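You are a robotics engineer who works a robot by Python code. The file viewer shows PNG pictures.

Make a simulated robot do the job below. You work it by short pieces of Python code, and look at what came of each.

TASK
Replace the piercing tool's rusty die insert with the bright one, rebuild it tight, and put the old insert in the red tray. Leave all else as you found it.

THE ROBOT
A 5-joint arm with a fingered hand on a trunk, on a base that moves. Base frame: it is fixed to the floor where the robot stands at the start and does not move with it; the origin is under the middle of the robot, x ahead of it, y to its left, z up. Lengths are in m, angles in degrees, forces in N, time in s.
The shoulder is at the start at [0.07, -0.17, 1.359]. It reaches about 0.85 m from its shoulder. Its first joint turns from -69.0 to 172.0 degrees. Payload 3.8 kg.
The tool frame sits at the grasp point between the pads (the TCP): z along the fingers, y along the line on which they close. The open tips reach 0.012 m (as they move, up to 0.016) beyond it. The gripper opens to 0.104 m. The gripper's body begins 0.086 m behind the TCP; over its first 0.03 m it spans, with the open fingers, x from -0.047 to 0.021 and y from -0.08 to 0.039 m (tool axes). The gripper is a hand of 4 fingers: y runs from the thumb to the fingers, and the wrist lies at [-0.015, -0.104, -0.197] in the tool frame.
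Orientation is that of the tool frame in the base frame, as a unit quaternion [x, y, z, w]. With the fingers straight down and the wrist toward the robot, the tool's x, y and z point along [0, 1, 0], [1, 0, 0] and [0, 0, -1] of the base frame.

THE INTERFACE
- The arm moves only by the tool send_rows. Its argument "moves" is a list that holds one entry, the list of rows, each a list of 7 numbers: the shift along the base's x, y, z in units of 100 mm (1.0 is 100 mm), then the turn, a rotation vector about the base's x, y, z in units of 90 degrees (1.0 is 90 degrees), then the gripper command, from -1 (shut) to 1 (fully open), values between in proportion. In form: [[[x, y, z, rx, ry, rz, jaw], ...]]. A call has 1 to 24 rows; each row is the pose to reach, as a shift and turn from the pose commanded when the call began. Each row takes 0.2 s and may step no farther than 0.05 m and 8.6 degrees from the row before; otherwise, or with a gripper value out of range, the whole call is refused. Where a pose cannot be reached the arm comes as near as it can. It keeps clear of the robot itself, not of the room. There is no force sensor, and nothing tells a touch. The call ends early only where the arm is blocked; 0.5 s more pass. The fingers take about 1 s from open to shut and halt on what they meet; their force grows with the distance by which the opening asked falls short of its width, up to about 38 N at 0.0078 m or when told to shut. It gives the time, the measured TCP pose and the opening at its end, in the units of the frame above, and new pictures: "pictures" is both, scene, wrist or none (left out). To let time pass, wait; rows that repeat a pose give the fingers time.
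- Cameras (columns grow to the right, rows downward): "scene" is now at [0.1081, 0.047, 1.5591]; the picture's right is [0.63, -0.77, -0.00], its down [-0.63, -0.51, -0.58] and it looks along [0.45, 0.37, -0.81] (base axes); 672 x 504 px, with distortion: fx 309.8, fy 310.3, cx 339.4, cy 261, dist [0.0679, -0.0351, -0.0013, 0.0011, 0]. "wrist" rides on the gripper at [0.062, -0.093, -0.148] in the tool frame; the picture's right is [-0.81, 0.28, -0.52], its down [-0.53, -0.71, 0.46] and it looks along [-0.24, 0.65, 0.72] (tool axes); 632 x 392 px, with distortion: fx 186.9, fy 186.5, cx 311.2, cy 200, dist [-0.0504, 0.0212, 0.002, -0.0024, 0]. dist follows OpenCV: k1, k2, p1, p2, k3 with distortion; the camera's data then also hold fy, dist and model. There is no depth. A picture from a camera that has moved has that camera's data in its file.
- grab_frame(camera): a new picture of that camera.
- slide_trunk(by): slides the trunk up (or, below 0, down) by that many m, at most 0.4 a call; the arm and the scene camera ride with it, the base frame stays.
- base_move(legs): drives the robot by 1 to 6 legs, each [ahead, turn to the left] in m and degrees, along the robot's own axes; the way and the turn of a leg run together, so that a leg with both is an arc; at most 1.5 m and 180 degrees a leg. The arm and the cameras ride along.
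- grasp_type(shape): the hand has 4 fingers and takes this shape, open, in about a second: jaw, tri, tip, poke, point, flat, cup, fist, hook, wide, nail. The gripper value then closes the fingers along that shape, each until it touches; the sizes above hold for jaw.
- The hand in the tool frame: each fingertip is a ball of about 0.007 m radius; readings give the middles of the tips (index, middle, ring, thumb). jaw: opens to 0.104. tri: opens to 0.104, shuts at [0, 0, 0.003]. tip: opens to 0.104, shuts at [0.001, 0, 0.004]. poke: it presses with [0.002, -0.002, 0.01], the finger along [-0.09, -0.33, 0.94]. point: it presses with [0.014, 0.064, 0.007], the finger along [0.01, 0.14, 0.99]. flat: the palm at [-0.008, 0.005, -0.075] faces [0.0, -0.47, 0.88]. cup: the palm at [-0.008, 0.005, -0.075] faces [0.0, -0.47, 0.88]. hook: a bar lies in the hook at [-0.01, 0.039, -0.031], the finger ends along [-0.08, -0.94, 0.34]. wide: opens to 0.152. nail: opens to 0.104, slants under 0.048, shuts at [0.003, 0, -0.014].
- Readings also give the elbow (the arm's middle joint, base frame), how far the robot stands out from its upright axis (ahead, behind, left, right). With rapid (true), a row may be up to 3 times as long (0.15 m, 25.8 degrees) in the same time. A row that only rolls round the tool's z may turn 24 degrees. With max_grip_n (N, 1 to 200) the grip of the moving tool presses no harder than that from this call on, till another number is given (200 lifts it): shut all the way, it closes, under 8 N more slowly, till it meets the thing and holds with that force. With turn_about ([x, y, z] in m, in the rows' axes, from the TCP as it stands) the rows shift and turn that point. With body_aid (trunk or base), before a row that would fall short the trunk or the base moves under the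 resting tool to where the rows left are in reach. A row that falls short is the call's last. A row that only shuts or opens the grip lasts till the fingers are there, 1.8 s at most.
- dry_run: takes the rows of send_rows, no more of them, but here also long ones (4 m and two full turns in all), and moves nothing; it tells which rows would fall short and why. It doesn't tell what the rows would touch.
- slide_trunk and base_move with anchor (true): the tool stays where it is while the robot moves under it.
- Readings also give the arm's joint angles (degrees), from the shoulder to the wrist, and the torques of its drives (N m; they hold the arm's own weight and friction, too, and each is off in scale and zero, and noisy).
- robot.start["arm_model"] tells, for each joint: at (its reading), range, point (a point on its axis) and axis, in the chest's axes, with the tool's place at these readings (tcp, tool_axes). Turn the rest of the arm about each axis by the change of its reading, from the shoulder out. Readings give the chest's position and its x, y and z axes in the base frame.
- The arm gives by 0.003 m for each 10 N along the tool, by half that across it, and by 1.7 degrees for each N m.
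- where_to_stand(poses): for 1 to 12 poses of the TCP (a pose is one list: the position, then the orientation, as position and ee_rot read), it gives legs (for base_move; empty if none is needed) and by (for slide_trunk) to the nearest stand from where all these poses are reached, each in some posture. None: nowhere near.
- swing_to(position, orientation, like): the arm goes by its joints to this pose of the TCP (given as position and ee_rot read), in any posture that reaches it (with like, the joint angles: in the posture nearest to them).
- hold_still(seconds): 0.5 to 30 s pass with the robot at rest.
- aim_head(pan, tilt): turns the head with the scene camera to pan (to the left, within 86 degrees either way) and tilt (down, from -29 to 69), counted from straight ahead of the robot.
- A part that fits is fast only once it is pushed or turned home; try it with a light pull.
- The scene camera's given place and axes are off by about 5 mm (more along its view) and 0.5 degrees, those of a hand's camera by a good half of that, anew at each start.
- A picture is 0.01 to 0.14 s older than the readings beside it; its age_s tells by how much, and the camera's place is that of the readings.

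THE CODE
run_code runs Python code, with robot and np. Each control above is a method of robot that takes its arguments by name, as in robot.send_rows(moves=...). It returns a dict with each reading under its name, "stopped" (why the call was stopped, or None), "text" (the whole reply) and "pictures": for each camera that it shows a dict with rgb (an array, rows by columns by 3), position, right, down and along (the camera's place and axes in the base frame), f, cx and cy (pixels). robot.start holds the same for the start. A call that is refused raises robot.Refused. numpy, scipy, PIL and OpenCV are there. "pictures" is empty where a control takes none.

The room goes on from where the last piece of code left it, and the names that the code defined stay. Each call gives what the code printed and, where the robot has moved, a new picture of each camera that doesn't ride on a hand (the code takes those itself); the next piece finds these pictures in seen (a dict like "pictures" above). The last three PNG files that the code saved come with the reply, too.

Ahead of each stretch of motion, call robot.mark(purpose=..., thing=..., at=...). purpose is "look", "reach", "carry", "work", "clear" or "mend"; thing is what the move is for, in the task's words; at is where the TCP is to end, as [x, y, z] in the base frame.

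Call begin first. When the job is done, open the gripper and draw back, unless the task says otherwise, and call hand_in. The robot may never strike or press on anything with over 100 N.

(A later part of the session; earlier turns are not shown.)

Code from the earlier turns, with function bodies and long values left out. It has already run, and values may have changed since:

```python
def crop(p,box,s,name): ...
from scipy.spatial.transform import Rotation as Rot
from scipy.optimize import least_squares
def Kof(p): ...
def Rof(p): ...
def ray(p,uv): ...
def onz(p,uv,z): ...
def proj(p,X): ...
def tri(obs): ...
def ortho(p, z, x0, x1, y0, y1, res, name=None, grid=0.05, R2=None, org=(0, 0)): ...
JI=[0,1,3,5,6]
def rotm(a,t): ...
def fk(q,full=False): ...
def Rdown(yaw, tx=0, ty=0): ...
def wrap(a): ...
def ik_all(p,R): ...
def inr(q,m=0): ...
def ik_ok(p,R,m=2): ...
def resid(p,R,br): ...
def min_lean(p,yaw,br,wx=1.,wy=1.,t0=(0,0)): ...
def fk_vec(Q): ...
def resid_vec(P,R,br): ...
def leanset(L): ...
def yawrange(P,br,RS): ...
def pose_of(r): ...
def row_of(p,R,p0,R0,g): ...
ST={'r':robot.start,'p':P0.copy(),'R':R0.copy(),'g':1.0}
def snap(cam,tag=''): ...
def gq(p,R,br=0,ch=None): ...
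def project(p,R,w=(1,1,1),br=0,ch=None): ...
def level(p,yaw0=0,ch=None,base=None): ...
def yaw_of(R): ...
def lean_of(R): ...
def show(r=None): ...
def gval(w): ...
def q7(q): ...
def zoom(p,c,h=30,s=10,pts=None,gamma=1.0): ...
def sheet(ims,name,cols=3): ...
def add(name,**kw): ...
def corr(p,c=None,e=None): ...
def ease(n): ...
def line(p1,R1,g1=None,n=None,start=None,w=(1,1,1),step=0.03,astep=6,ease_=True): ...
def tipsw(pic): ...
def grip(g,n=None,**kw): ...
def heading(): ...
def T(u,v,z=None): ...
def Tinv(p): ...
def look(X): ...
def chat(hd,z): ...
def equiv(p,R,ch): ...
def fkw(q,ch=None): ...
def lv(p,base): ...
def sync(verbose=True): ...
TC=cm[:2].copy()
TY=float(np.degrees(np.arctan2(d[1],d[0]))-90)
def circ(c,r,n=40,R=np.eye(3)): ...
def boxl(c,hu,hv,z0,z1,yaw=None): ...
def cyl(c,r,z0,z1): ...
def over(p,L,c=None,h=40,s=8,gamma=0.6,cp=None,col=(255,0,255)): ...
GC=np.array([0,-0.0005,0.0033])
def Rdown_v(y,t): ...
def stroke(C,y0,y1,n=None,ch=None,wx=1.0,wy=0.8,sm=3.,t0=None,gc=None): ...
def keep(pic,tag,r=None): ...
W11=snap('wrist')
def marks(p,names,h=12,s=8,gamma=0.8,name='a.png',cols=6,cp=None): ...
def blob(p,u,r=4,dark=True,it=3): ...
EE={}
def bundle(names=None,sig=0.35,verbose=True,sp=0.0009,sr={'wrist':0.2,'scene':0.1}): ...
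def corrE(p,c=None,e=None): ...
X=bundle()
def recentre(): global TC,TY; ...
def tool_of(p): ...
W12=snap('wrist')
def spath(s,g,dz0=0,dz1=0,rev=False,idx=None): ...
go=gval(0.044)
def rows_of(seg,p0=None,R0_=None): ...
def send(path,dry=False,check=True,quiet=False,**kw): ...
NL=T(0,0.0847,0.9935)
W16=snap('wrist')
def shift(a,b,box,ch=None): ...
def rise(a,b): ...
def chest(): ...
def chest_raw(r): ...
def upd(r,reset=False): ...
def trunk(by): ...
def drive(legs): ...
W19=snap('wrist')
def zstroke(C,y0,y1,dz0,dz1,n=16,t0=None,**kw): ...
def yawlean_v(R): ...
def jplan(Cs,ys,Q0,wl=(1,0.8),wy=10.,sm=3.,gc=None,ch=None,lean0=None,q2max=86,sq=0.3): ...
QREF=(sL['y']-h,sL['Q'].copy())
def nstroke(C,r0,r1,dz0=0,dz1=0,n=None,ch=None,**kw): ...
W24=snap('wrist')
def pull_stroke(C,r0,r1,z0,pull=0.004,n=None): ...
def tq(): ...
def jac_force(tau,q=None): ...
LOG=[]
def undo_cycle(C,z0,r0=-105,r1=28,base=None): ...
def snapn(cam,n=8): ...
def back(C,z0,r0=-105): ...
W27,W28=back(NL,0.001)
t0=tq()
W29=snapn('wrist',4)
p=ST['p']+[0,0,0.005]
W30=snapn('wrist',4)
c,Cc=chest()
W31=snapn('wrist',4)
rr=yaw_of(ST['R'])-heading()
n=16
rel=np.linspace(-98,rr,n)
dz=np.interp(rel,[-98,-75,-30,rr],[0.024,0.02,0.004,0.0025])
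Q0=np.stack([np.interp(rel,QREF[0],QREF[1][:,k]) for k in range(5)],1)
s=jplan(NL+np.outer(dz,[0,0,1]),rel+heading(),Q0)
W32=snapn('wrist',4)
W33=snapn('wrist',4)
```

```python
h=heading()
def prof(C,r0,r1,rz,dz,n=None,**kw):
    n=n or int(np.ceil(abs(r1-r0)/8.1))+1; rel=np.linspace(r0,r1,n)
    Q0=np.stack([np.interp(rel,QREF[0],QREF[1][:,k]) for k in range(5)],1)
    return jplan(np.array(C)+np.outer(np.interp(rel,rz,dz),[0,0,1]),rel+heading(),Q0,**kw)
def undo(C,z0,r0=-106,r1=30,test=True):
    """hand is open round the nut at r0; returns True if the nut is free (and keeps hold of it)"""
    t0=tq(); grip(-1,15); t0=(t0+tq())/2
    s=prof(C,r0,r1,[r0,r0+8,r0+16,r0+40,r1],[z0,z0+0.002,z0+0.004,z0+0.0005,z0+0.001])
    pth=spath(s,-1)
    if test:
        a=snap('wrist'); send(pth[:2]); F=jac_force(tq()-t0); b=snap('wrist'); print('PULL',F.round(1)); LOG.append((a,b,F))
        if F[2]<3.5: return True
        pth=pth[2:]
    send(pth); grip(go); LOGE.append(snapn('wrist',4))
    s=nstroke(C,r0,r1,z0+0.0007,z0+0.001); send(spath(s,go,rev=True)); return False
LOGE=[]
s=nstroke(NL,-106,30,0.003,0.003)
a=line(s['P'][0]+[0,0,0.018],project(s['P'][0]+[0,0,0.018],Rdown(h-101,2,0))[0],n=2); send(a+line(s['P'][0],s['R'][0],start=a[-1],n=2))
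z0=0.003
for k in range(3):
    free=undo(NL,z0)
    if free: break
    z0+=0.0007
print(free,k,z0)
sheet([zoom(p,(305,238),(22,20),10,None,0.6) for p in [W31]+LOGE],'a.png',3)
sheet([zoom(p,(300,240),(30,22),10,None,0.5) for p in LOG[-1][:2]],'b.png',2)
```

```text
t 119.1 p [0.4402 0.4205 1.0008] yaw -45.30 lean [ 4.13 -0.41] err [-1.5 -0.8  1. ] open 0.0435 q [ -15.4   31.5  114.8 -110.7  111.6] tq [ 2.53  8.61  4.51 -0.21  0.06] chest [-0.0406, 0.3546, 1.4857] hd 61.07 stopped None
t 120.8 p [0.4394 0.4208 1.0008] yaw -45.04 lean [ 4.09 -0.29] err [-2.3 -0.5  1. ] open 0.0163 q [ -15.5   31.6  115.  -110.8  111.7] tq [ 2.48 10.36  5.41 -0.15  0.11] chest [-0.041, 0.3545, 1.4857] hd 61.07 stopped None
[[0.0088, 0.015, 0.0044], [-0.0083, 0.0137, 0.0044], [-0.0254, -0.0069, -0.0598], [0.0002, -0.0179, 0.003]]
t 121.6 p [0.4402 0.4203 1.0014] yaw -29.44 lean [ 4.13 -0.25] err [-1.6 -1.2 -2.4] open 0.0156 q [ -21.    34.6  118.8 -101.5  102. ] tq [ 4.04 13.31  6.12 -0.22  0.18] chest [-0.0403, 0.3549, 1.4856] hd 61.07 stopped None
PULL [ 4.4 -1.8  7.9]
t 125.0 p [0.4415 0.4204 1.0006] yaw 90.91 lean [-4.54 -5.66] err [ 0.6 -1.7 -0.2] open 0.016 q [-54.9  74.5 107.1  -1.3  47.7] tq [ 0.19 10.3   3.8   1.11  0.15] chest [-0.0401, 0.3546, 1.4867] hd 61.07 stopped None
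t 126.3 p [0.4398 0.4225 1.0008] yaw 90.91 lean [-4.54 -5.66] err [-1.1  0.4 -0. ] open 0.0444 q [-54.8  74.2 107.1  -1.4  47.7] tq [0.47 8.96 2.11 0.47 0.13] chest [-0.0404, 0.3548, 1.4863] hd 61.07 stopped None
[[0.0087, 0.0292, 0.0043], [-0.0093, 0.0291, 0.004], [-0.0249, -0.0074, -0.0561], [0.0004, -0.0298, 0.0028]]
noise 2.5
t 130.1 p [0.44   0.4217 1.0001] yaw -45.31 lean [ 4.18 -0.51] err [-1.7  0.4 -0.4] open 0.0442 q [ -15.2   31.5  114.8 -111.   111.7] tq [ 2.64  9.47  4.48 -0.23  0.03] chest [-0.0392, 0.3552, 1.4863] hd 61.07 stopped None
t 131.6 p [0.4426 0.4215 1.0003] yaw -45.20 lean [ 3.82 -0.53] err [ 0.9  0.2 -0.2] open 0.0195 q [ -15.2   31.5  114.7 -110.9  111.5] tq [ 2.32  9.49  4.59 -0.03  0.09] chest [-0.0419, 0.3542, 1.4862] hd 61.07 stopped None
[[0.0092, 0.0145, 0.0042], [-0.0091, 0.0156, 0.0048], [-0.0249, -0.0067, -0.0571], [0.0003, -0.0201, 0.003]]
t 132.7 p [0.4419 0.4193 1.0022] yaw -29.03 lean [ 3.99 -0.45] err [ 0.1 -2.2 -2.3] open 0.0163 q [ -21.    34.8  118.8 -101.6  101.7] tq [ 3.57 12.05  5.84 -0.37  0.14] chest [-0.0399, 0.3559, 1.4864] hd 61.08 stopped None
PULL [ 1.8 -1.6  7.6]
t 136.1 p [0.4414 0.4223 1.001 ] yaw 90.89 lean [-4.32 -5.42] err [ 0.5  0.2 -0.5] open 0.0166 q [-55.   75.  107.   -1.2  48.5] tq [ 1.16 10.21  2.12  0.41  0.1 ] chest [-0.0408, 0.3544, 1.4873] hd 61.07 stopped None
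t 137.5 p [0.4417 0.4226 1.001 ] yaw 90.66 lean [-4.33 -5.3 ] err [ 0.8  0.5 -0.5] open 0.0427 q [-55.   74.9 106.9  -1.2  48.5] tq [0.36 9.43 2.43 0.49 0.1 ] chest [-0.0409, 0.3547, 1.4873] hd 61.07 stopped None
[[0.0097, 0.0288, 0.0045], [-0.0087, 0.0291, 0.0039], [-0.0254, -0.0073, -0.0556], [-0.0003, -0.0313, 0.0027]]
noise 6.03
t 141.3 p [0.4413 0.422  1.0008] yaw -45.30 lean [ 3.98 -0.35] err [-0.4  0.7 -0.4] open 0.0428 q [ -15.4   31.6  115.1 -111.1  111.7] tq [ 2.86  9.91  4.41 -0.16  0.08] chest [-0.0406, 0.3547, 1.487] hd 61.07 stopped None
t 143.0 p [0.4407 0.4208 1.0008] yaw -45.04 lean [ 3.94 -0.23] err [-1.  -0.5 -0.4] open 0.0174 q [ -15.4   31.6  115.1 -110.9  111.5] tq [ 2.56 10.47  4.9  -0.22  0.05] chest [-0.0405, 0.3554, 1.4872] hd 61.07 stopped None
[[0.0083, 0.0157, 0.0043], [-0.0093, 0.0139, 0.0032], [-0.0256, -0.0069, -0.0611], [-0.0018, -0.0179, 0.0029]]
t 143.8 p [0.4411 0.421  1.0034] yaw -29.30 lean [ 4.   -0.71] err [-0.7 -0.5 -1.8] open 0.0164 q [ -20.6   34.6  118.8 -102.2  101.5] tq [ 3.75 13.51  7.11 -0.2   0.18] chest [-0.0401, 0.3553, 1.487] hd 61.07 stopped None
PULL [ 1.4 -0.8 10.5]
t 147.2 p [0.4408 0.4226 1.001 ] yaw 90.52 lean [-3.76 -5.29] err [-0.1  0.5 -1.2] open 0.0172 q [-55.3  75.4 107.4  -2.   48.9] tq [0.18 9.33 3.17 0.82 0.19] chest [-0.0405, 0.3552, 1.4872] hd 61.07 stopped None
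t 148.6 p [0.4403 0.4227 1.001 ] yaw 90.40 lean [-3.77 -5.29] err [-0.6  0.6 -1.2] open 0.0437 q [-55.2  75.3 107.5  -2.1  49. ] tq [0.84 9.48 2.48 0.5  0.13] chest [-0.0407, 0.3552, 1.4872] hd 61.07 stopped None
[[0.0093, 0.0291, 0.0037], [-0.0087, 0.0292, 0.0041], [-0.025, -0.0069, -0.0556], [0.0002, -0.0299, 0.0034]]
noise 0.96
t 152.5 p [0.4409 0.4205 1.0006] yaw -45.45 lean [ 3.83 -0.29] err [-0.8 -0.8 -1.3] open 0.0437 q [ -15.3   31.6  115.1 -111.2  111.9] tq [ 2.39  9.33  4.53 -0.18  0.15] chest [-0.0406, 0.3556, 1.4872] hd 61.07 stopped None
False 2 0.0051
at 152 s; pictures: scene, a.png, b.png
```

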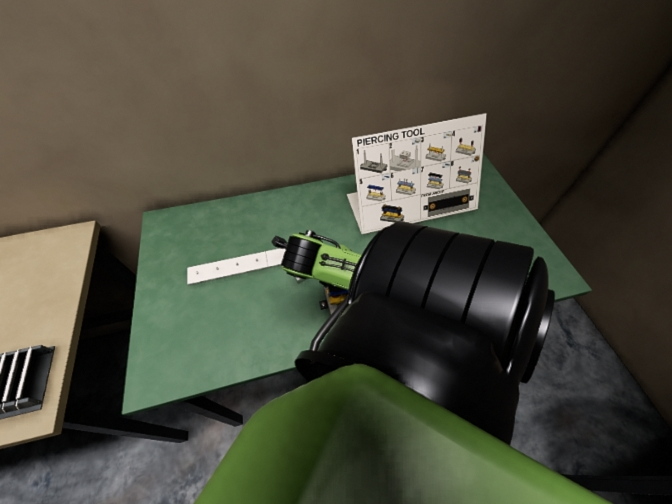

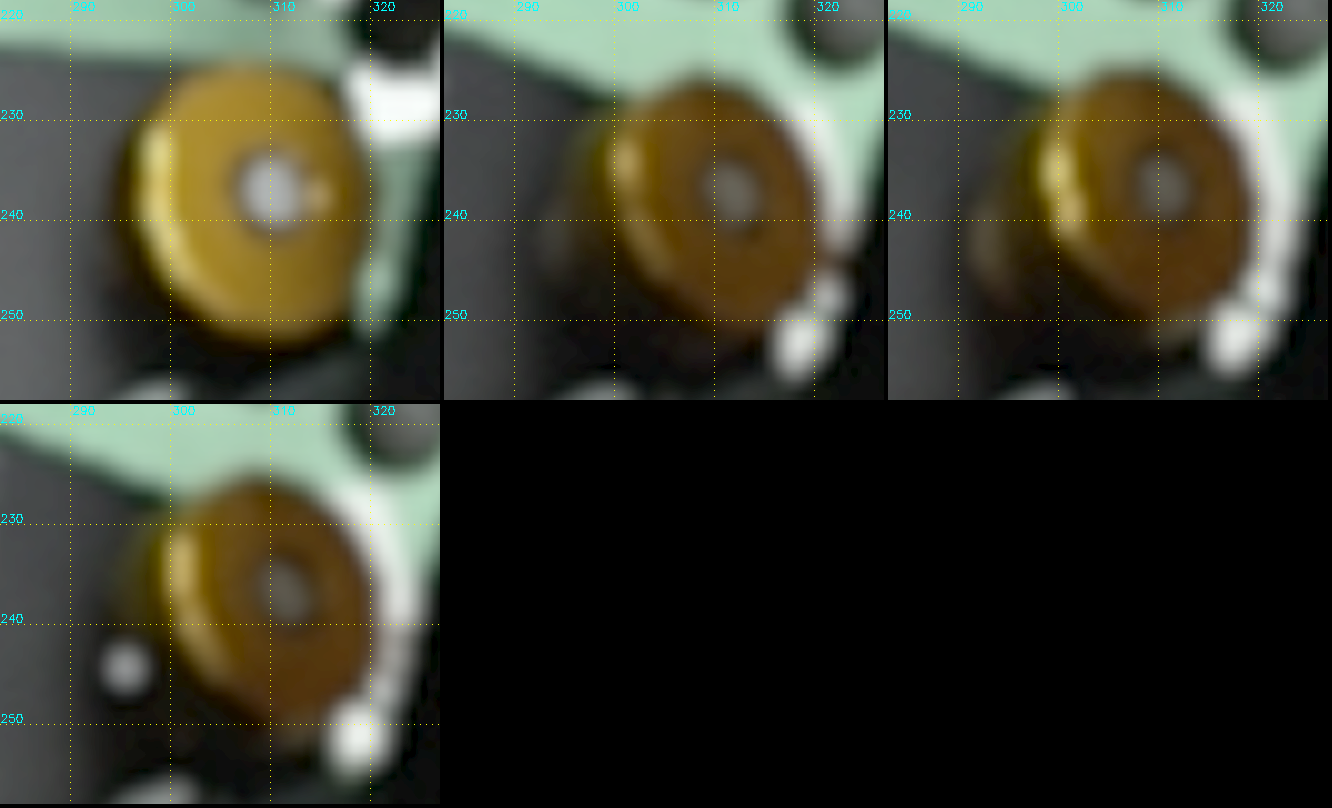

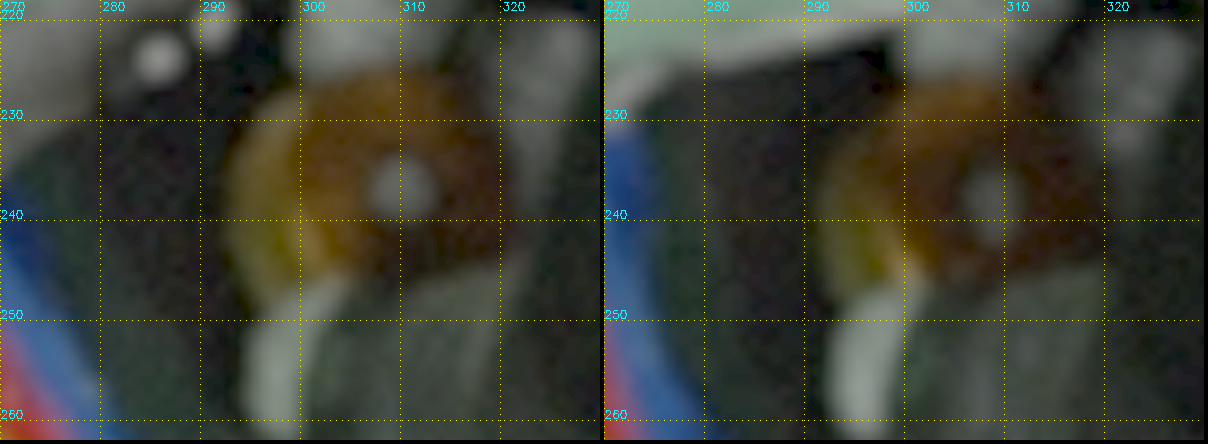

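```python
W34=snapn('wrist',6)
def localize(p,names=('rL','rR','jhL','jhR'),extra=None,sig=0.2,verbose=False):
    e=np.zeros(6); ob={}
    for it in range(2):
        cp=corrE(p,e=e); ob=dict(extra or {})
        for n in names:
            u=proj(cp,X[n])[0]
            if 6<u[0]<p['rgb'].shape[1]-6 and 6<u[1]<p['rgb'].shape[0]-6:
                b=blob(p,u,5,dark=not n.startswith('bolt'))
                if np.linalg.norm(b-u)<4: ob[n]=b
        P=np.array([X[n] for n in ob]);U=np.array(list(ob.values()))
        s=least_squares(lambda e: np.r_[e[:3]/0.0008,e[3:]/np.radians(0.15),((proj(corrE(p,e=e),P)-U)/sig).ravel()],e,x_scale=1e-3,loss='soft_l1'); e=s.x
    if verbose: print(p['i'],list(ob),(e[:3]*1000).round(1),np.degrees(e[3:]).round(2),(s.fun[6:]*sig).round(1))
    EE[p['i']]=e; return ob
def topview(p,c,z,h=0.03,res=0.0002,gamma=0.5,cp=None,grid=0.01):
    a=np.radians(TY); R2=np.array([[np.cos(a),-np.sin(a)],[np.sin(a),np.cos(a)]]); hu,hv=(h,h) if np.isscalar(h) else h
    q=dict(cp or corrE(p)); q['rgb']=(255*(p['rgb']/255.)**gamma).astype('u1')
    return ortho(q,z,c[0]-hu,c[0]+hu,c[1]-hv,c[1]+hv,res,None,grid,R2,TC)
seq=[W11,W12,W16,W19,W24,LOG[0][0],LOG[1][0],W28,W32,W33,W34]
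for p in seq: localize(p,('rL','rR','jhL','jhR','boltL'),verbose=True)
sheet([topview(p,(0,0.09),0.999,0.028,0.00018) for p in seq],'a.png',4)
```

```text
noise 1.85
23 ['rL', 'rR', 'jhL', 'jhR', 'boltL'] [1.1 0.2 0. ] [ 0.01 -0.07  0.12] [-0.  -0.1  0.  -0.  -0.   0.2 -0.1  0.1  0.1 -0.4]
24 ['rL', 'rR', 'jhL', 'jhR', 'boltL'] [-0.7  0.3 -0.1] [0.01 0.04 0.16] [-0.   0.   0.3 -0.1 -0.2  0.3 -0.1  0.1  0.1 -0.3]
28 ['rL', 'rR', 'jhL', 'jhR', 'boltL'] [ 2.2 -1.2  0.6] [-0.04 -0.09  0.08] [ 0.  -0.   0.1 -0.1 -0.1  0.2 -0.1  0.1  0.2 -0.7]
31 ['rL', 'rR', 'jhL', 'jhR', 'boltL'] [ 0.2 -0.4 -0.2] [-0.06 -0.    0.12] [-0.   0.   0.1 -0.  -0.   0.1 -0.1  0.1  0.1 -0.6]
36 ['rL', 'rR', 'jhL', 'jhR', 'boltL'] [0.6 0.1 0.9] [ 0.04 -0.12  0.18] [-0.1 -0.1  0.1 -0.1 -0.   0.1 -0.1  0.2  0.1 -0.3]
38 ['rL', 'rR', 'jhL', 'jhR', 'boltL'] [ 0.3 -0.9  0. ] [-0.07 -0.03  0.1 ] [-0.1  0.   0.2 -0.  -0.   0.3 -0.1  0.   0.1 -0.5]
40 ['rL', 'rR', 'jhL', 'jhR', 'boltL'] [ 0.7 -0.6  0.5] [-0.02 -0.08  0.04] [-0.  -0.   0.2 -0.1 -0.1  0.3 -0.1  0.   0.1 -0.4]
45 ['rL', 'rR', 'jhL', 'jhR', 'boltL'] [0.6 0.2 0.8] [ 0.04 -0.06  0.18] [-0.  -0.1  0.1 -0.  -0.2  0.1 -0.2  0.1  0.4 -0.3]
49 ['rL', 'rR', 'jhL', 'jhR', 'boltL'] [-0.  -1.   0.2] [-0.05 -0.03  0.09] [-0.1 -0.   0.3 -0.1 -0.1  0.3 -0.   0.2  0.1 -0.4]
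50 ['rL', 'rR', 'jhL', 'jhR', 'boltL'] [-1.2 -0.9 -0. ] [-0.05  0.03  0.07] [-0.1 -0.   0.1 -0.1  0.   0.2  0.   0.1  0.  -0.1]
60 ['rL', 'rR', 'jhL', 'jhR', 'boltL'] [ 0.8 -0.8  0.1] [-0.04 -0.07  0.06] [-0.1 -0.   0.1 -0.   0.   0.1 -0.   0.1  0.  -0.4]
at 152 s; pictures: a.png
```

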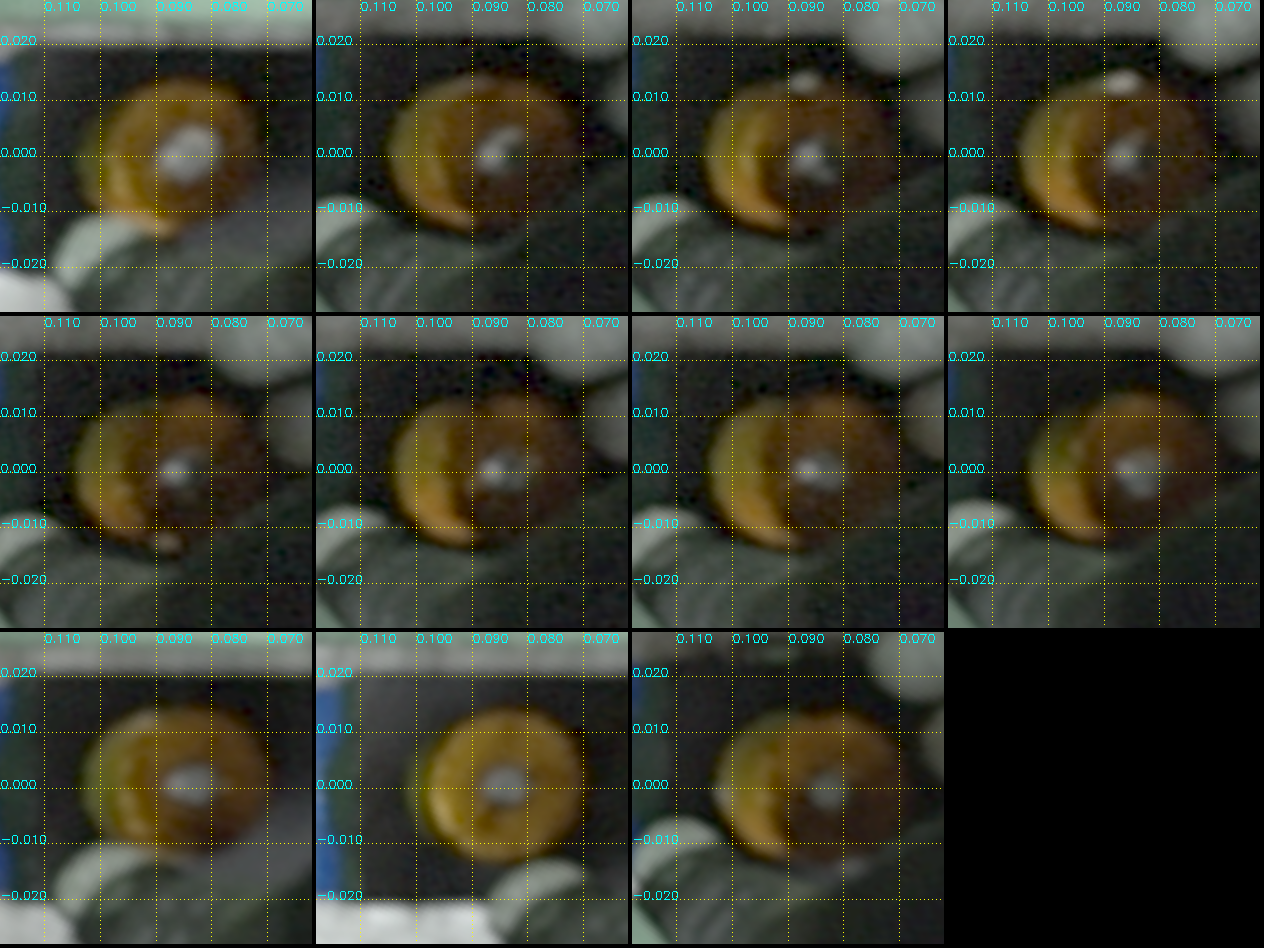

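```python
s=nstroke(NL,-106,-35,0.004,0.003); print(s['t'][-1]); send(spath(s,go))
W35=snapn('wrist',4); t0=tq(); grip(-1,10); t0=(t0+tq())/2
W36=snapn('wrist',4)
Q=s['Q'][-1]; u=jplan(NL+np.outer([0.003,0.006,0.009],[0,0,1]),np.full(3,s['y'][-1]),np.tile(Q,(3,1)),wy=0.3,sm=10); print(u['y']-h,u['t'])
send(spath(u,-1)); print(ST['r']['fingertips'],jac_force(tq()-t0))
W37=snapn('wrist',4)
sheet([zoom(p,(300,240),(30,22),10,None,0.5) for p in (W35,W36,W37)],'a.png',2)
```

```text
[-0.2522  0.0866]
t 154.8 p [0.4412 0.4216 0.9993] yaw 25.89 lean [-0.19  0.12] err [-0.4 -0.4 -0.5] open 0.0437 q [-41.7  52.4 121.5 -57.4  78.8] tq [-0.99  9.52  4.29  0.29  0.01] chest [-0.0406, 0.3553, 1.4872] hd 61.07 stopped None
noise 0.79
t 156.7 p [0.4414 0.422  0.9989] yaw 25.89 lean [-0.19  0.12] err [-0.2 -0.  -0.9] open 0.0201 q [-41.6  52.2 121.4 -57.5  78.6] tq [-1.6   8.56  4.1   0.04  0.02] chest [-0.0403, 0.3557, 1.4871] hd 61.07 stopped None
[[0.0087, 0.0157, 0.0042], [-0.0088, 0.0165, 0.0041], [-0.0253, -0.0071, -0.0609], [0.0004, -0.0189, 0.0039]]
noise 1.09
[-34.0263 -35.0447 -36.2099] [[-0.3036  0.0124]
 [-0.3181  0.012 ]
 [-0.3421  0.0123]]
t 157.5 p [0.442  0.422  1.0025] yaw 24.75 lean [-0.19  0.12] err [ 0.4 -0.  -3.3] open 0.0183 q [-41.5  52.7 122.1 -58.7  79.9] tq [ 1.77 11.62  4.92  0.09  0.09] chest [-0.0401, 0.3554, 1.487] hd 61.07 stopped None
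[[0.0099, 0.014, 0.0033], [-0.0097, 0.015, 0.0045], [-0.0246, -0.0038, -0.066], [0.0004, -0.0189, 0.0039]] [4.9896 0.1546 8.1539]
noise 1.08
at 158 s; pictures: scene, a.png
```

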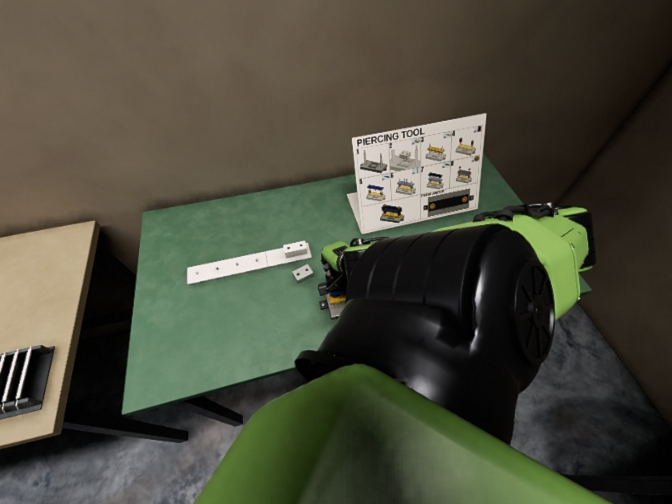

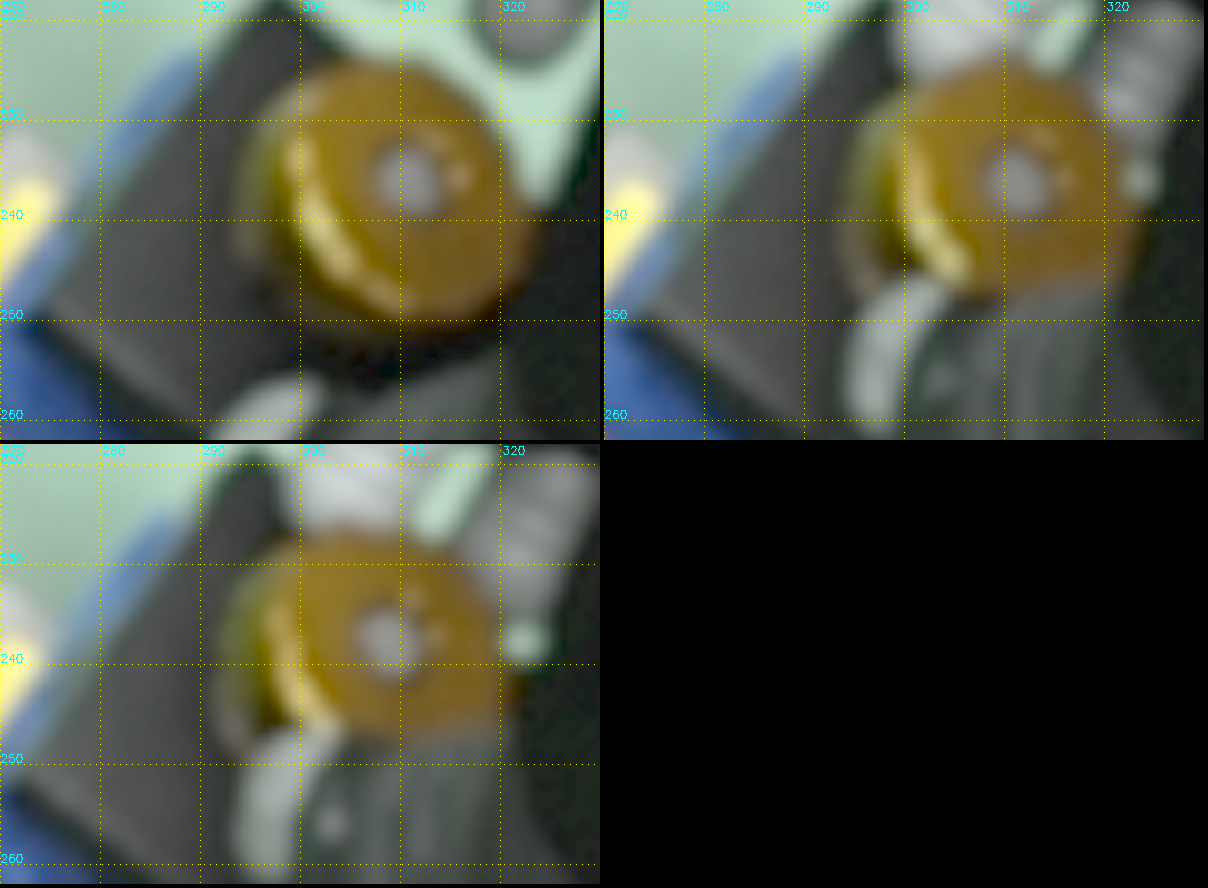

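```python
import io,contextlib
_show=show
def snapn(cam,n=6):
    d=snap(cam); acc=d['rgb'].astype('f4')
    for i in range(n-1): acc+=robot.grab_frame(camera=cam)['pictures'][cam]['rgb']
    d['rgb']=np.round(acc/n).astype('u1'); return d
@contextlib.contextmanager
def hush(keep=('PULL','Trace','stop','short','NOTE')):
    b=io.StringIO()
    try:
        with contextlib.redirect_stdout(b): yield
    finally:
        for l in b.getvalue().split('\n'):
            if any(k in l for k in keep) and 'stopped None' not in l: print(l)
MID=[W35]
def ret(C,z0,r0=-106,r1=30,look=True):
    s=nstroke(C,r0,r1,z0,z0); pth=spath(s,go,rev=True)
    if look: send(pth[:8]); MID.append(snapn('wrist',4)); pth=pth[8:]
    send(pth)
def undo(C,z0,r0=-106,r1=30,test=True,look=True):
    t0=tq(); grip(-1,15); t0=(t0+tq())/2
    s=prof(C,r0,r1,[r0,r0+8,r0+16,r0+40,r1],[z0,z0+0.002*test,z0+0.004*test,z0+0.0003,z0+0.0005])
    pth=spath(s,-1)
    if test:
        a=snap('wrist'); send(pth[:2]); F=jac_force(tq()-t0); b=snap('wrist'); print('PULL',F.round(1)); LOG.append((a,b,F))
        if F[2]<3.5: return True
        pth=pth[2:]
    send(pth); grip(go); ret(C,z0+0.0005,r0,r1,look); return False
with hush():
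    s=prof(NL,-36,30,[-36,-20,30],[0.009,0.005,0.0045]); send(spath(s,-1),max_grip_n=15); grip(go); ret(NL,0.004)
    z0=0.004
    for k in range(2):
        free=undo(NL,z0,test=(k!=1))
        if free: break
        z0+=0.0005
print(free,k,z0); show()
sheet([zoom(p,(305,238),(22,20),10,None,0.6) for p in MID],'a.png',3)
```

```text
PULL [ 3.4 -4.1  6.8]
False 1 0.005000000000000001
t 189.0 p [0.4407 0.4223 1.0015] yaw -45.31 lean [ 3.92 -0.49] err [-1.   1.  -0.3] open 0.0438 q [ -15.1   31.6  115.2 -111.5  111.6] tq [ 2.09  9.45  4.73 -0.12  0.  ] chest [-0.0417, 0.3547, 1.4865] hd 61.07 stopped None
at 189 s; pictures: scene, a.png
```

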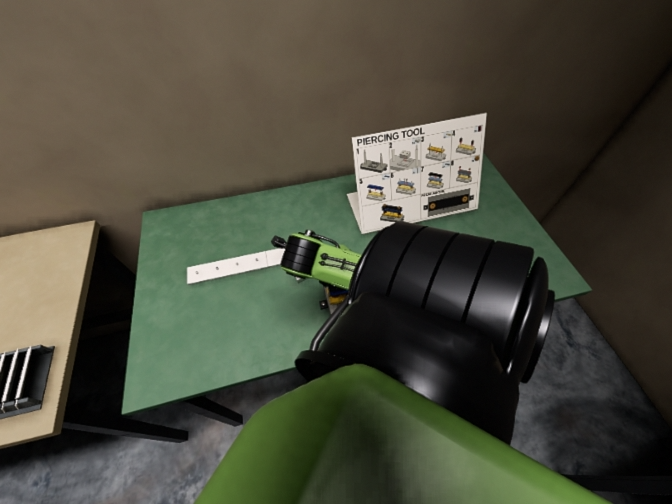

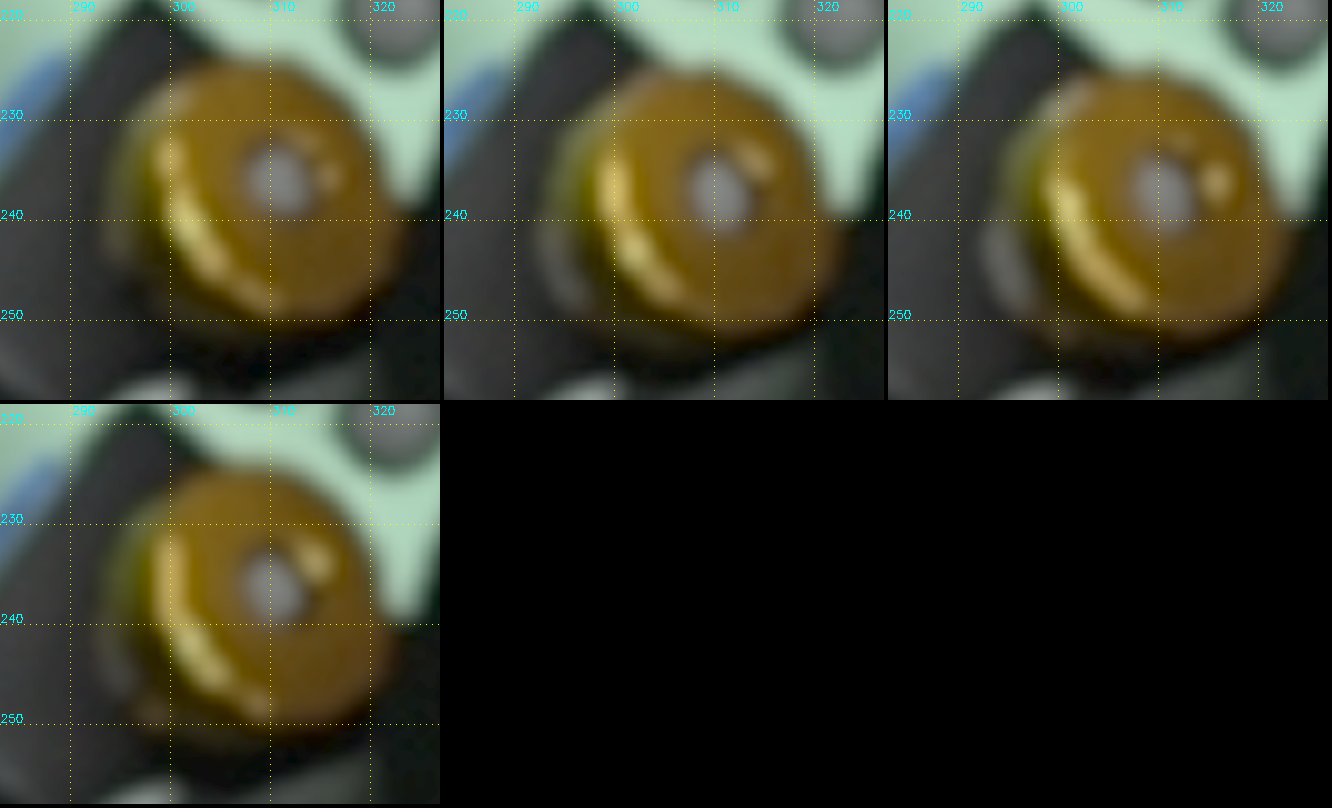

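```python
from scipy.ndimage import map_coordinates, gaussian_filter
def chan(p,kind):
    f=p['rgb'].astype('f8')
    if kind=='gray': return f.mean(2)
    if kind=='b': return f[...,2]
    if kind=='g': return f[...,1]
    if kind=='r': return f[...,0]
    if kind=='rb': return f[...,0]-f[...,2]
    if kind=='rg': return f[...,0]-f[...,1]
    if kind=='br': return f[...,2]-f[...,0]
def edge1(img,u,n,L=3.0,sign=0):
    t=np.arange(-L-1,L+1.01,0.1); v=map_coordinates(img,[u[1]+t*n[1],u[0]+t*n[0]],order=3,prefilter=False,mode='nearest')
    d=np.gradient(v,t); d=np.abs(d) if sign==0 else d*sign; d[np.abs(t)>L]=-1e9; k=np.argmax(d)
    return (t[k],d[k]) if abs(t[k])<L-0.05 else (np.nan,0)
def fitedges(p,model,x0,prior,cp=None,L=2.5,its=3,sig=0.3):
    """model(x)-> list of (3D polyline, channel, sign); sign: brightness rises to the left(+)/right(-) normal"""
    cp=cp or corrE(p); x=np.array(x0,float); cache={}
    for it in range(its):
        tg=[]
        for P,ch,sg in model(x):
            if ch not in cache: cache[ch]=gaussian_filter(chan(p,ch),0.5)
            U=proj(cp,P); Tn=np.gradient(U,axis=0); N=np.c_[Tn[:,1],-Tn[:,0]]; N/=np.linalg.norm(N,axis=1)[:,None]
            d=np.array([edge1(cache[ch],u,n,L,sg) for u,n in zip(U,N)]); tg.append((U+np.nan_to_num(d[:,:1])*N,N,np.isfinite(d[:,0])&(d[:,1]>1.0)))
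        def f(x): return np.concatenate([(((proj(cp,m[0])-U)*N).sum(1)/sig)[ok] for m,(U,N,ok) in zip(model(x),tg)]+[(x-x0)/prior])
        s=least_squares(f,x,x_scale=prior,loss='soft_l1'); x=s.x
    return x,np.sqrt(np.mean(s.fun[:-len(x)]**2))*sig,tg
def arc(c,r,a0,a1,n=12): a=np.radians(np.linspace(a0,a1,n)); return np.array(c)+np.c_[r*np.cos(a),r*np.sin(a),0*a]
def seg(a,b,n=8): return np.linspace(a,b,n)
for p in MID:
    def m(x): return [(arc(T(x[0],.0847+x[1],1.002+x[2]),0.0135,-25,55),'b',0),(seg(T(.0+x[0],.104+x[1],.983),T(.02+x[0],.104+x[1],.983)),'g',0),(seg(T(.024+x[0],.103+x[1],.983),T(.024+x[0],.098+x[1],.983),5),'g',0)]
    x,r,tg=fitedges(p,m,[0,0,0],np.array([.003,.003,.005])); print((x*1000).round(2),r)
print([ (shift(MID[0],p,(283,216,304,227)),shift(MID[0],p,(309,221,319,231))) for p in MID[1:]])
sheet([over(p,[l[0] for l in m(x)],(302,232),(25,22),12,0.6)],'a.png')
```

```text
[-2.62  1.52  1.84] 0.8814823141341326
[-2.84  3.1   2.21] 0.7978442517807387
[-0.99  2.59  2.92] 0.8563052153273759
[-1.25  1.9   2.58] 0.5485362307606608
[(array([-0.71,  0.94]), array([-0.43,  1.  ])), (array([-0.51,  1.21]), array([0.03, 1.07])), (array([-0.65,  0.34]), array([-0.49,  0.16]))]
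at 189 s; pictures: a.png
```

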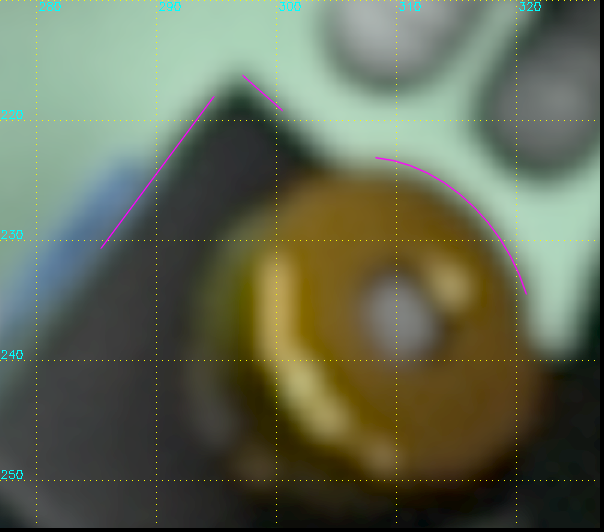

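```python
def undo2(C,z0,r0=-106,r1=22):
    t0=tq(); grip(-1,20)
    s=prof(C,r0,r1,[r0,r0+8,r0+16,r1],[z0,z0+0.002,z0+0.0035,z0+0.0055]); pth=spath(s,-1)
    send(pth[:9]); a=snapn('wrist',4); print('PULL mid',tq(),jac_force(tq()-np.array([-1.3,9.1,4.2,0.17,0.02])).round(1),((pose_of(ST['r'])[0]-ST['p'])*1000).round(1))
    send(pth[9:]); b=snapn('wrist',4); print('PULL end',tq(),((pose_of(ST['r'])[0]-ST['p'])*1000).round(1))
    return a,b
with hush():
    s=nstroke(NL,-106,22,0.003,0.003); send([(s['P'][0],s['R'][0],go)])
    a,b=undo2(NL,0.003)
sheet([zoom(p,(305,238),(30,24),10,None,0.6) for p in (a,b)],'a.png',3)
```

```text
PULL mid [-1.45 10.19  2.79 -0.23  0.  ] [ 3.5 -0.7 -1.2] [0.1 1.1 1.1]
PULL end [ 0.88 10.08  1.34  0.04  0.05] [-2.5 -1.   0.2]
at 195 s; pictures: scene, a.png
```

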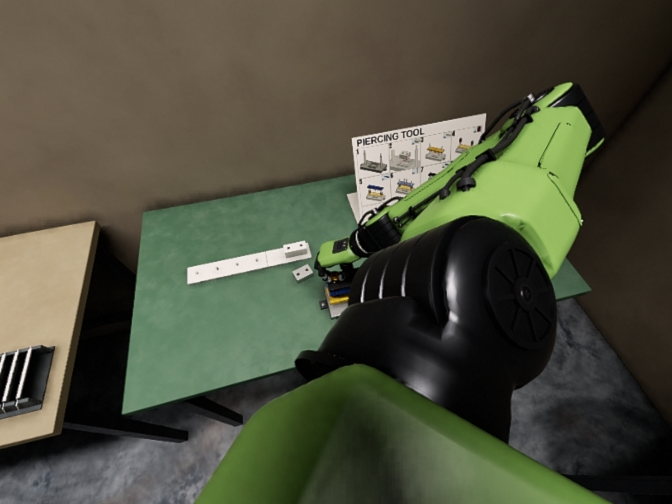

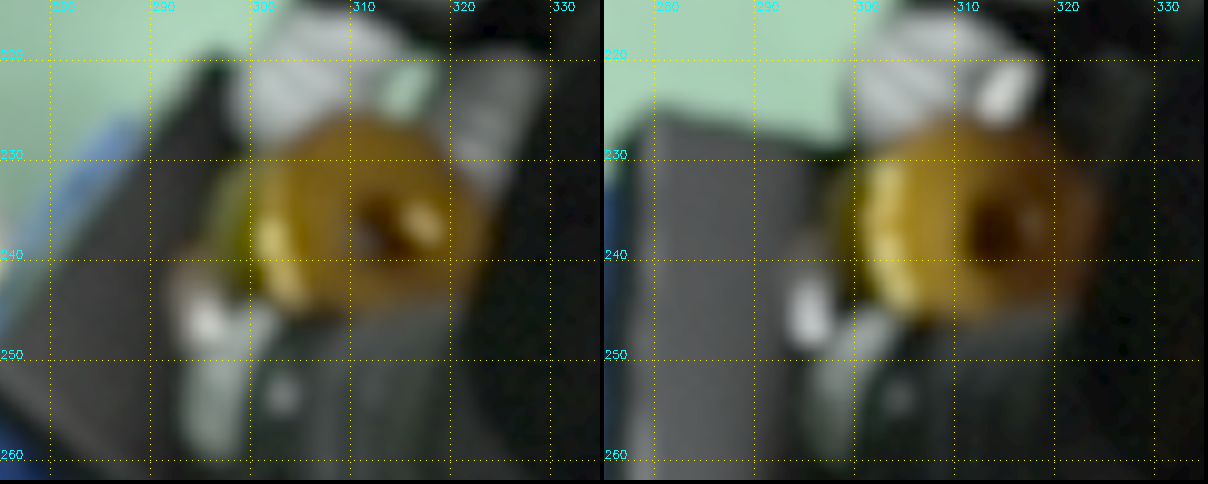

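```python
show()
def curQ():
    Q=np.array(ST['r']['joint angles'])[JI].astype(float); return Q
def vlift(dzs,wy=0.15,lean=None,gc=None,dyaw=0,Q0=None,**kw):
    gc=GC if gc is None else np.array(gc); n=len(dzs); C=ST['p']+ST['R']@gc
    l0=lean_of(ST['R']) if lean is None else np.array(lean)
    return jplan(C+np.outer(dzs,[0,0,1]),yaw_of(ST['R'])+np.linspace(0,dyaw,n),np.tile(curQ(),(n,1)) if Q0 is None else Q0,wy=wy,lean0=np.tile(l0,(n,1)),gc=gc,**kw)
u=vlift(np.array([0,0.003,0.006,0.009,0.013,0.018,0.025]),dyaw=-25,wy=0.2); print(np.c_[u['y']-h,u['t'],u['Q']].round(1))
```

```text
t 195.4 p [0.4387 0.4213 1.0055] yaw 83.02 lean [-0.9  -1.55] err [-2.5 -1.   0.2] open 0.0142 q [-56.2  78.4 109.6  -7.3  59.6] tq [ 0.88 10.08  1.34  0.04  0.05] chest [-0.0402, 0.3552, 1.4875] hd 61.06 stopped None
[[ 22.6  -2.8   1.2 -56.   78.1 106.5  -1.1  60.6]
 [ 26.7  -2.9   1.4 -56.8  80.2 105.3   2.7  59.3]
 [ 30.5  -3.4   1.7 -57.4  81.9 104.    6.6  58.1]
 [ 33.7  -4.1   2.1 -57.7  83.1 102.7  10.4  56.9]
 [ 37.2  -5.2   2.7 -58.   84.3 101.   15.   55.5]
 [ 40.6  -6.8   3.3 -58.2  85.2  99.1  20.   54. ]
 [ 44.4  -9.    4.  -58.2  86.   96.9  26.   52.4]]
at 195 s; pictures: none, as the robot has not moved
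```

```python
print(yaw_of(ST['R'])-h,lean_of(ST['R']),gq(ST['p'],ST['R']))
C=ST['p']+ST['R']@GC; z1=(C-NL)[2]; print(z1)
for rel,dz in (([22,14,6,-2,-10,-18,-26,-34,-42],[0,1.5,3,5,7.5,10,14,19,25]),([22,14,6,-2,-10,-18,-26,-34,-42],[0,3,6,9,12,15,19,23,28])):
    rel=np.array(rel,float); Q0=np.stack([np.interp(rel,QREF[0],QREF[1][:,k]) for k in range(5)],1)
    u=jplan(C+np.outer(dz,[0,0,.001]),rel+h,Q0,lean0=np.tile(lean_of(ST['R']),(len(rel),1))); print(np.c_[u['y']-h,dz,u['t'],u['Q']].round(1))
```

```text
21.976130045893456 [-1.1677 -1.5383] (np.float64(-0.1203456043167399), array([-56.1827,  78.3952, 109.0793,  -6.6105,  59.6521]))
0.008500177279658017
[[ 22.    0.   -0.6  -3.3 -55.9  77.8 110.3  -9.4  58.1]
 [ 14.    1.5   0.7  -3.1 -55.4  77.  113.2 -17.3  63.8]
 [  6.    3.    1.1  -3.  -54.3  74.9 115.7 -24.5  68.3]
 [ -2.    5.    0.9  -2.8 -52.9  72.2 118.  -31.6  72.1]
 [-10.    7.5   0.5  -2.6 -51.1  69.  120.2 -38.8  75.3]
 [-18.   10.   -0.1  -2.4 -48.8  65.1 122.1 -46.1  77.6]
 [-26.   14.   -0.6  -2.3 -46.2  61.3 124.1 -53.9  79.8]
 [-34.   19.   -1.   -2.2 -43.3  57.5 126.  -62.   81.7]
 [-42.   25.   -1.2  -2.1 -40.   53.8 127.6 -70.3  83.4]]
[[ 22.    0.   -0.5  -4.1 -55.8  77.5 110.9 -10.6  57.4]
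 [ 14.    3.    1.3  -3.9 -55.5  77.5 114.  -18.8  63.8]
 [  6.    6.    1.8  -3.8 -54.7  76.2 116.7 -26.2  69.1]
 [ -2.    9.    1.6  -3.5 -53.5  74.  119.  -33.2  73.4]
 [-10.   12.    0.9  -3.2 -51.7  70.8 121.2 -40.1  76.8]
 [-18.   15.    0.1  -2.9 -49.4  66.9 123.1 -47.3  79.2]
 [-26.   19.   -0.6  -2.7 -46.8  62.8 125.1 -54.9  81.1]
 [-34.   23.   -1.1  -2.5 -43.6  58.3 126.8 -62.8  82.3]
 [-42.   28.   -1.3  -2.4 -40.   54.1 128.2 -71.1  83.6]]
at 195 s; pictures: none, as the robot has not moved
```

```python
rel=np.array([22,14,6,-2,-10,-18,-26,-34],float); dz=np.array([0,2,4,6.5,9,12.5,18,26])
Q0=np.stack([np.interp(rel,QREF[0],QREF[1][:,k]) for k in range(5)],1)
u=jplan(C+np.outer(dz,[0,0,.001]),rel+h,Q0,lean0=np.tile([-0.5,-1.],(len(rel),1)))
robot.mark(purpose='carry',thing='left nut of the piercing tool',at=T(-0.05,0.21,0.865).tolist())
send(spath(u,-1)); W38=snapn('wrist'); print(ST['r']['fingertips'])
sheet([zoom(W38,(300,240),(40,32),10,None,0.6)],'a.png',3); crop(W38,(0,0,632,392),2,'b.png')
```

```text
t 197.2 p [0.4398 0.4214 1.0309] yaw 26.51 lean [-1.03 -1.66] err [-1.7 -0.7 -0.4] open 0.0142 q [-44.8  60.1 127.3 -62.4  85.3] tq [0.46 9.82 4.24 0.05 0.11] chest [-0.0402, 0.3552, 1.4875] hd 61.06 stopped None
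[[0.0087, 0.0113, 0.0035], [-0.009, 0.0145, 0.0037], [-0.0247, -0.0044, -0.0661], [-0.001, -0.0182, 0.0026]]
at 197 s; pictures: scene, a.png, b.png
```

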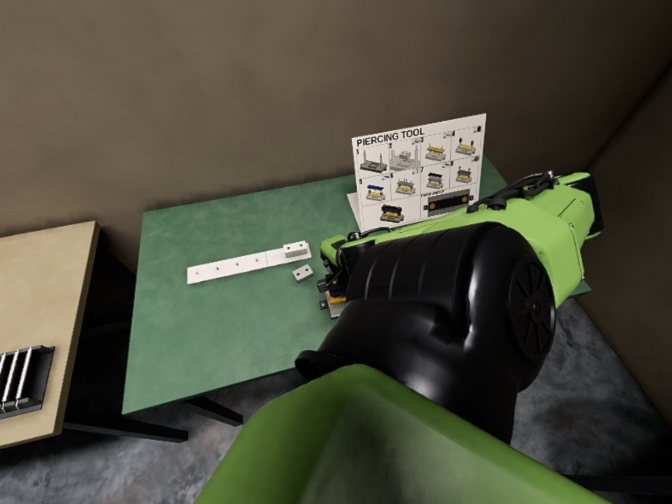

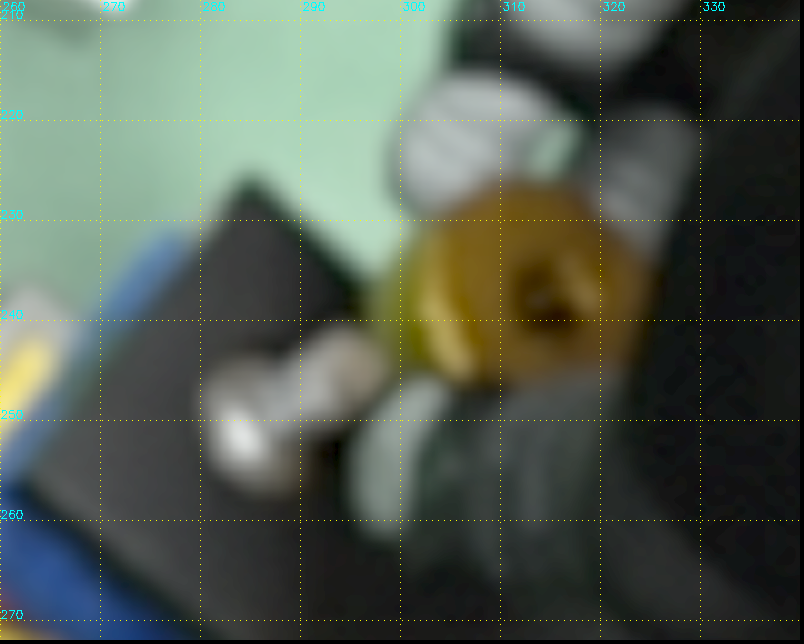

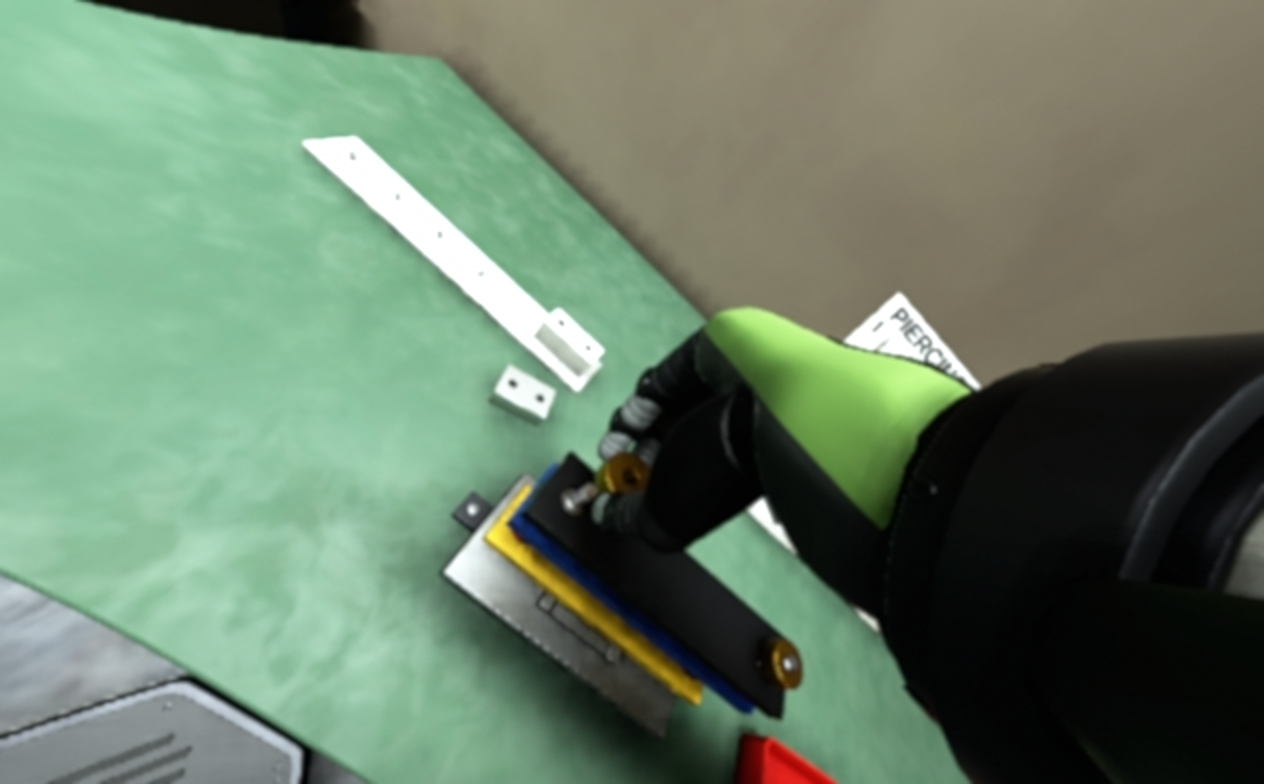

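```python
def ppath(pts,ns,lean=(0,0),g=None,gc=None,yaw_end=None,wy=0.02,sq=0.5,yaws=None,wl=(1,1),sm=2,gs=None,smooth=True):
    """grip centre through the points pts (ns rows for each leg), lean held, yaw free unless asked"""
    gc=GC if gc is None else np.array(gc); g=ST['g'] if g is None else g
    P=[ST['p']+ST['R']@gc]; 
    for p,n in zip(pts,ns):
        a=P[-1]; P+=[a+(np.array(p)-a)*k/n for k in range(1,n+1)]
    P=np.array(P); n=len(P); l0=lean_of(ST['R']); s=np.linspace(0,1,n)[:,None]; lean0=l0+(np.array(lean)-l0)*np.minimum(1,s*1.5)
    y0=yaw_of(ST['R']); c,Cc=chest()
    # first guess row by row
    Q=[gq(ST['p'],ST['R'])[1]]; Q[0]=Q[0] if np.isfinite(Q[0]).all() else curQ(); ys=[y0]
    for i in range(1,n):
        yt=ys[-1] if yaw_end is None else y0+wrap(yaw_end-y0)*i/(n-1)
        r=jplan(P[i:i+1],np.array([yt]),Q[-1][None],wy=0.25 if yaw_end is None else 0.5,lean0=lean0[i:i+1],gc=gc,wl=wl); Q.append(r['Q'][0]); ys.append(r['y'][0])
    ys=np.array(ys); W=np.full(n,wy); W[0]=10
    if yaw_end is not None: ys[-1]=yaw_end; W[-1]=10
    WL=np.tile(wl,(n,1))*1.; WL[0]=20; 
    if yaw_end is None: WL[-1]*=3
    r=jplan(P,ys,np.array(Q),wy=W,lean0=lean0,gc=gc,sq=sq,wl=WL,sm=sm)
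    assert r['e']<5e-4,('position error',r['e'])
    gs=np.linspace(ST['g'],g,n) if gs is None else np.r_[ST['g'],gs]
    r['path']=[(r['P'][i],r['R'][i],float(gs[i])) for i in range(1,n)]
    r['rot']=np.degrees(Rot.from_matrix(r['R'][1:]@r['R'][:-1].transpose(0,2,1)).magnitude()).max(); r['step']=np.linalg.norm(np.diff(r['P'],axis=0),axis=1).max()
    return r
def info(r): print('yaw',(r['y']-TY).round(0),'\nlean',np.linalg.norm(r['t'],axis=1).round(1),'end',r['t'][-1].round(2),r['Q'][-1].round(0),'rot %.1f step %.3f'%(r['rot'],r['step']))
NT1=T(-0.04,0.22,0.8615)
r=ppath([T(-0.02,0.16,1.02),T(-0.04,0.21,0.95),NT1+[0,0,0.02],NT1+[0,0,0.005]],[3,3,3,2],lean=(-0.5,-0.5)); info(r)
send(r['path']); t0=tq(); W39=snapn('wrist')
r=ppath([NT1],[2],lean=(-0.5,-0.5)); send(r['path']); print(jac_force(tq()-t0))
W40=snapn('wrist')
sheet([zoom(p,(305,240),(40,32),8,None,0.6) for p in (W39,W40)],'a.png',3)
```

```text
yaw [11. 13. 15. 19. 22. 26. 29. 31. 31. 32. 33. 33.] 
lean [2.  2.1 2.  2.  1.4 1.1 0.8 0.8 0.8 0.6 0.7 0.7] end [-0.51 -0.51] [-20.  14.  95. -39.  22.] rot 3.9 step 0.029
t 199.8 p [0.3665 0.5405 0.87  ] yaw 48.17 lean [-0.42 -0.45] err [ 0.1 -1.2  0.2] open 0.0144 q [-19.8  14.5  94.9 -39.2  22.1] tq [1.39 5.2  6.22 0.67 0.03] chest [-0.0401, 0.3556, 1.4875] hd 61.07 stopped None
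t 200.5 p [0.3658 0.5392 0.8659] yaw 48.27 lean [-0.38 -0.35] err [-0.6 -2.5  1.1] open 0.0146 q [-19.5  14.3  93.7 -38.5  21.9] tq [1.81 5.18 5.97 0.82 0.1 ] chest [-0.0401, 0.3553, 1.4875] hd 61.07 stopped None
[ 0.7476  1.7101 -2.1888]
at 201 s; pictures: scene, a.png
```

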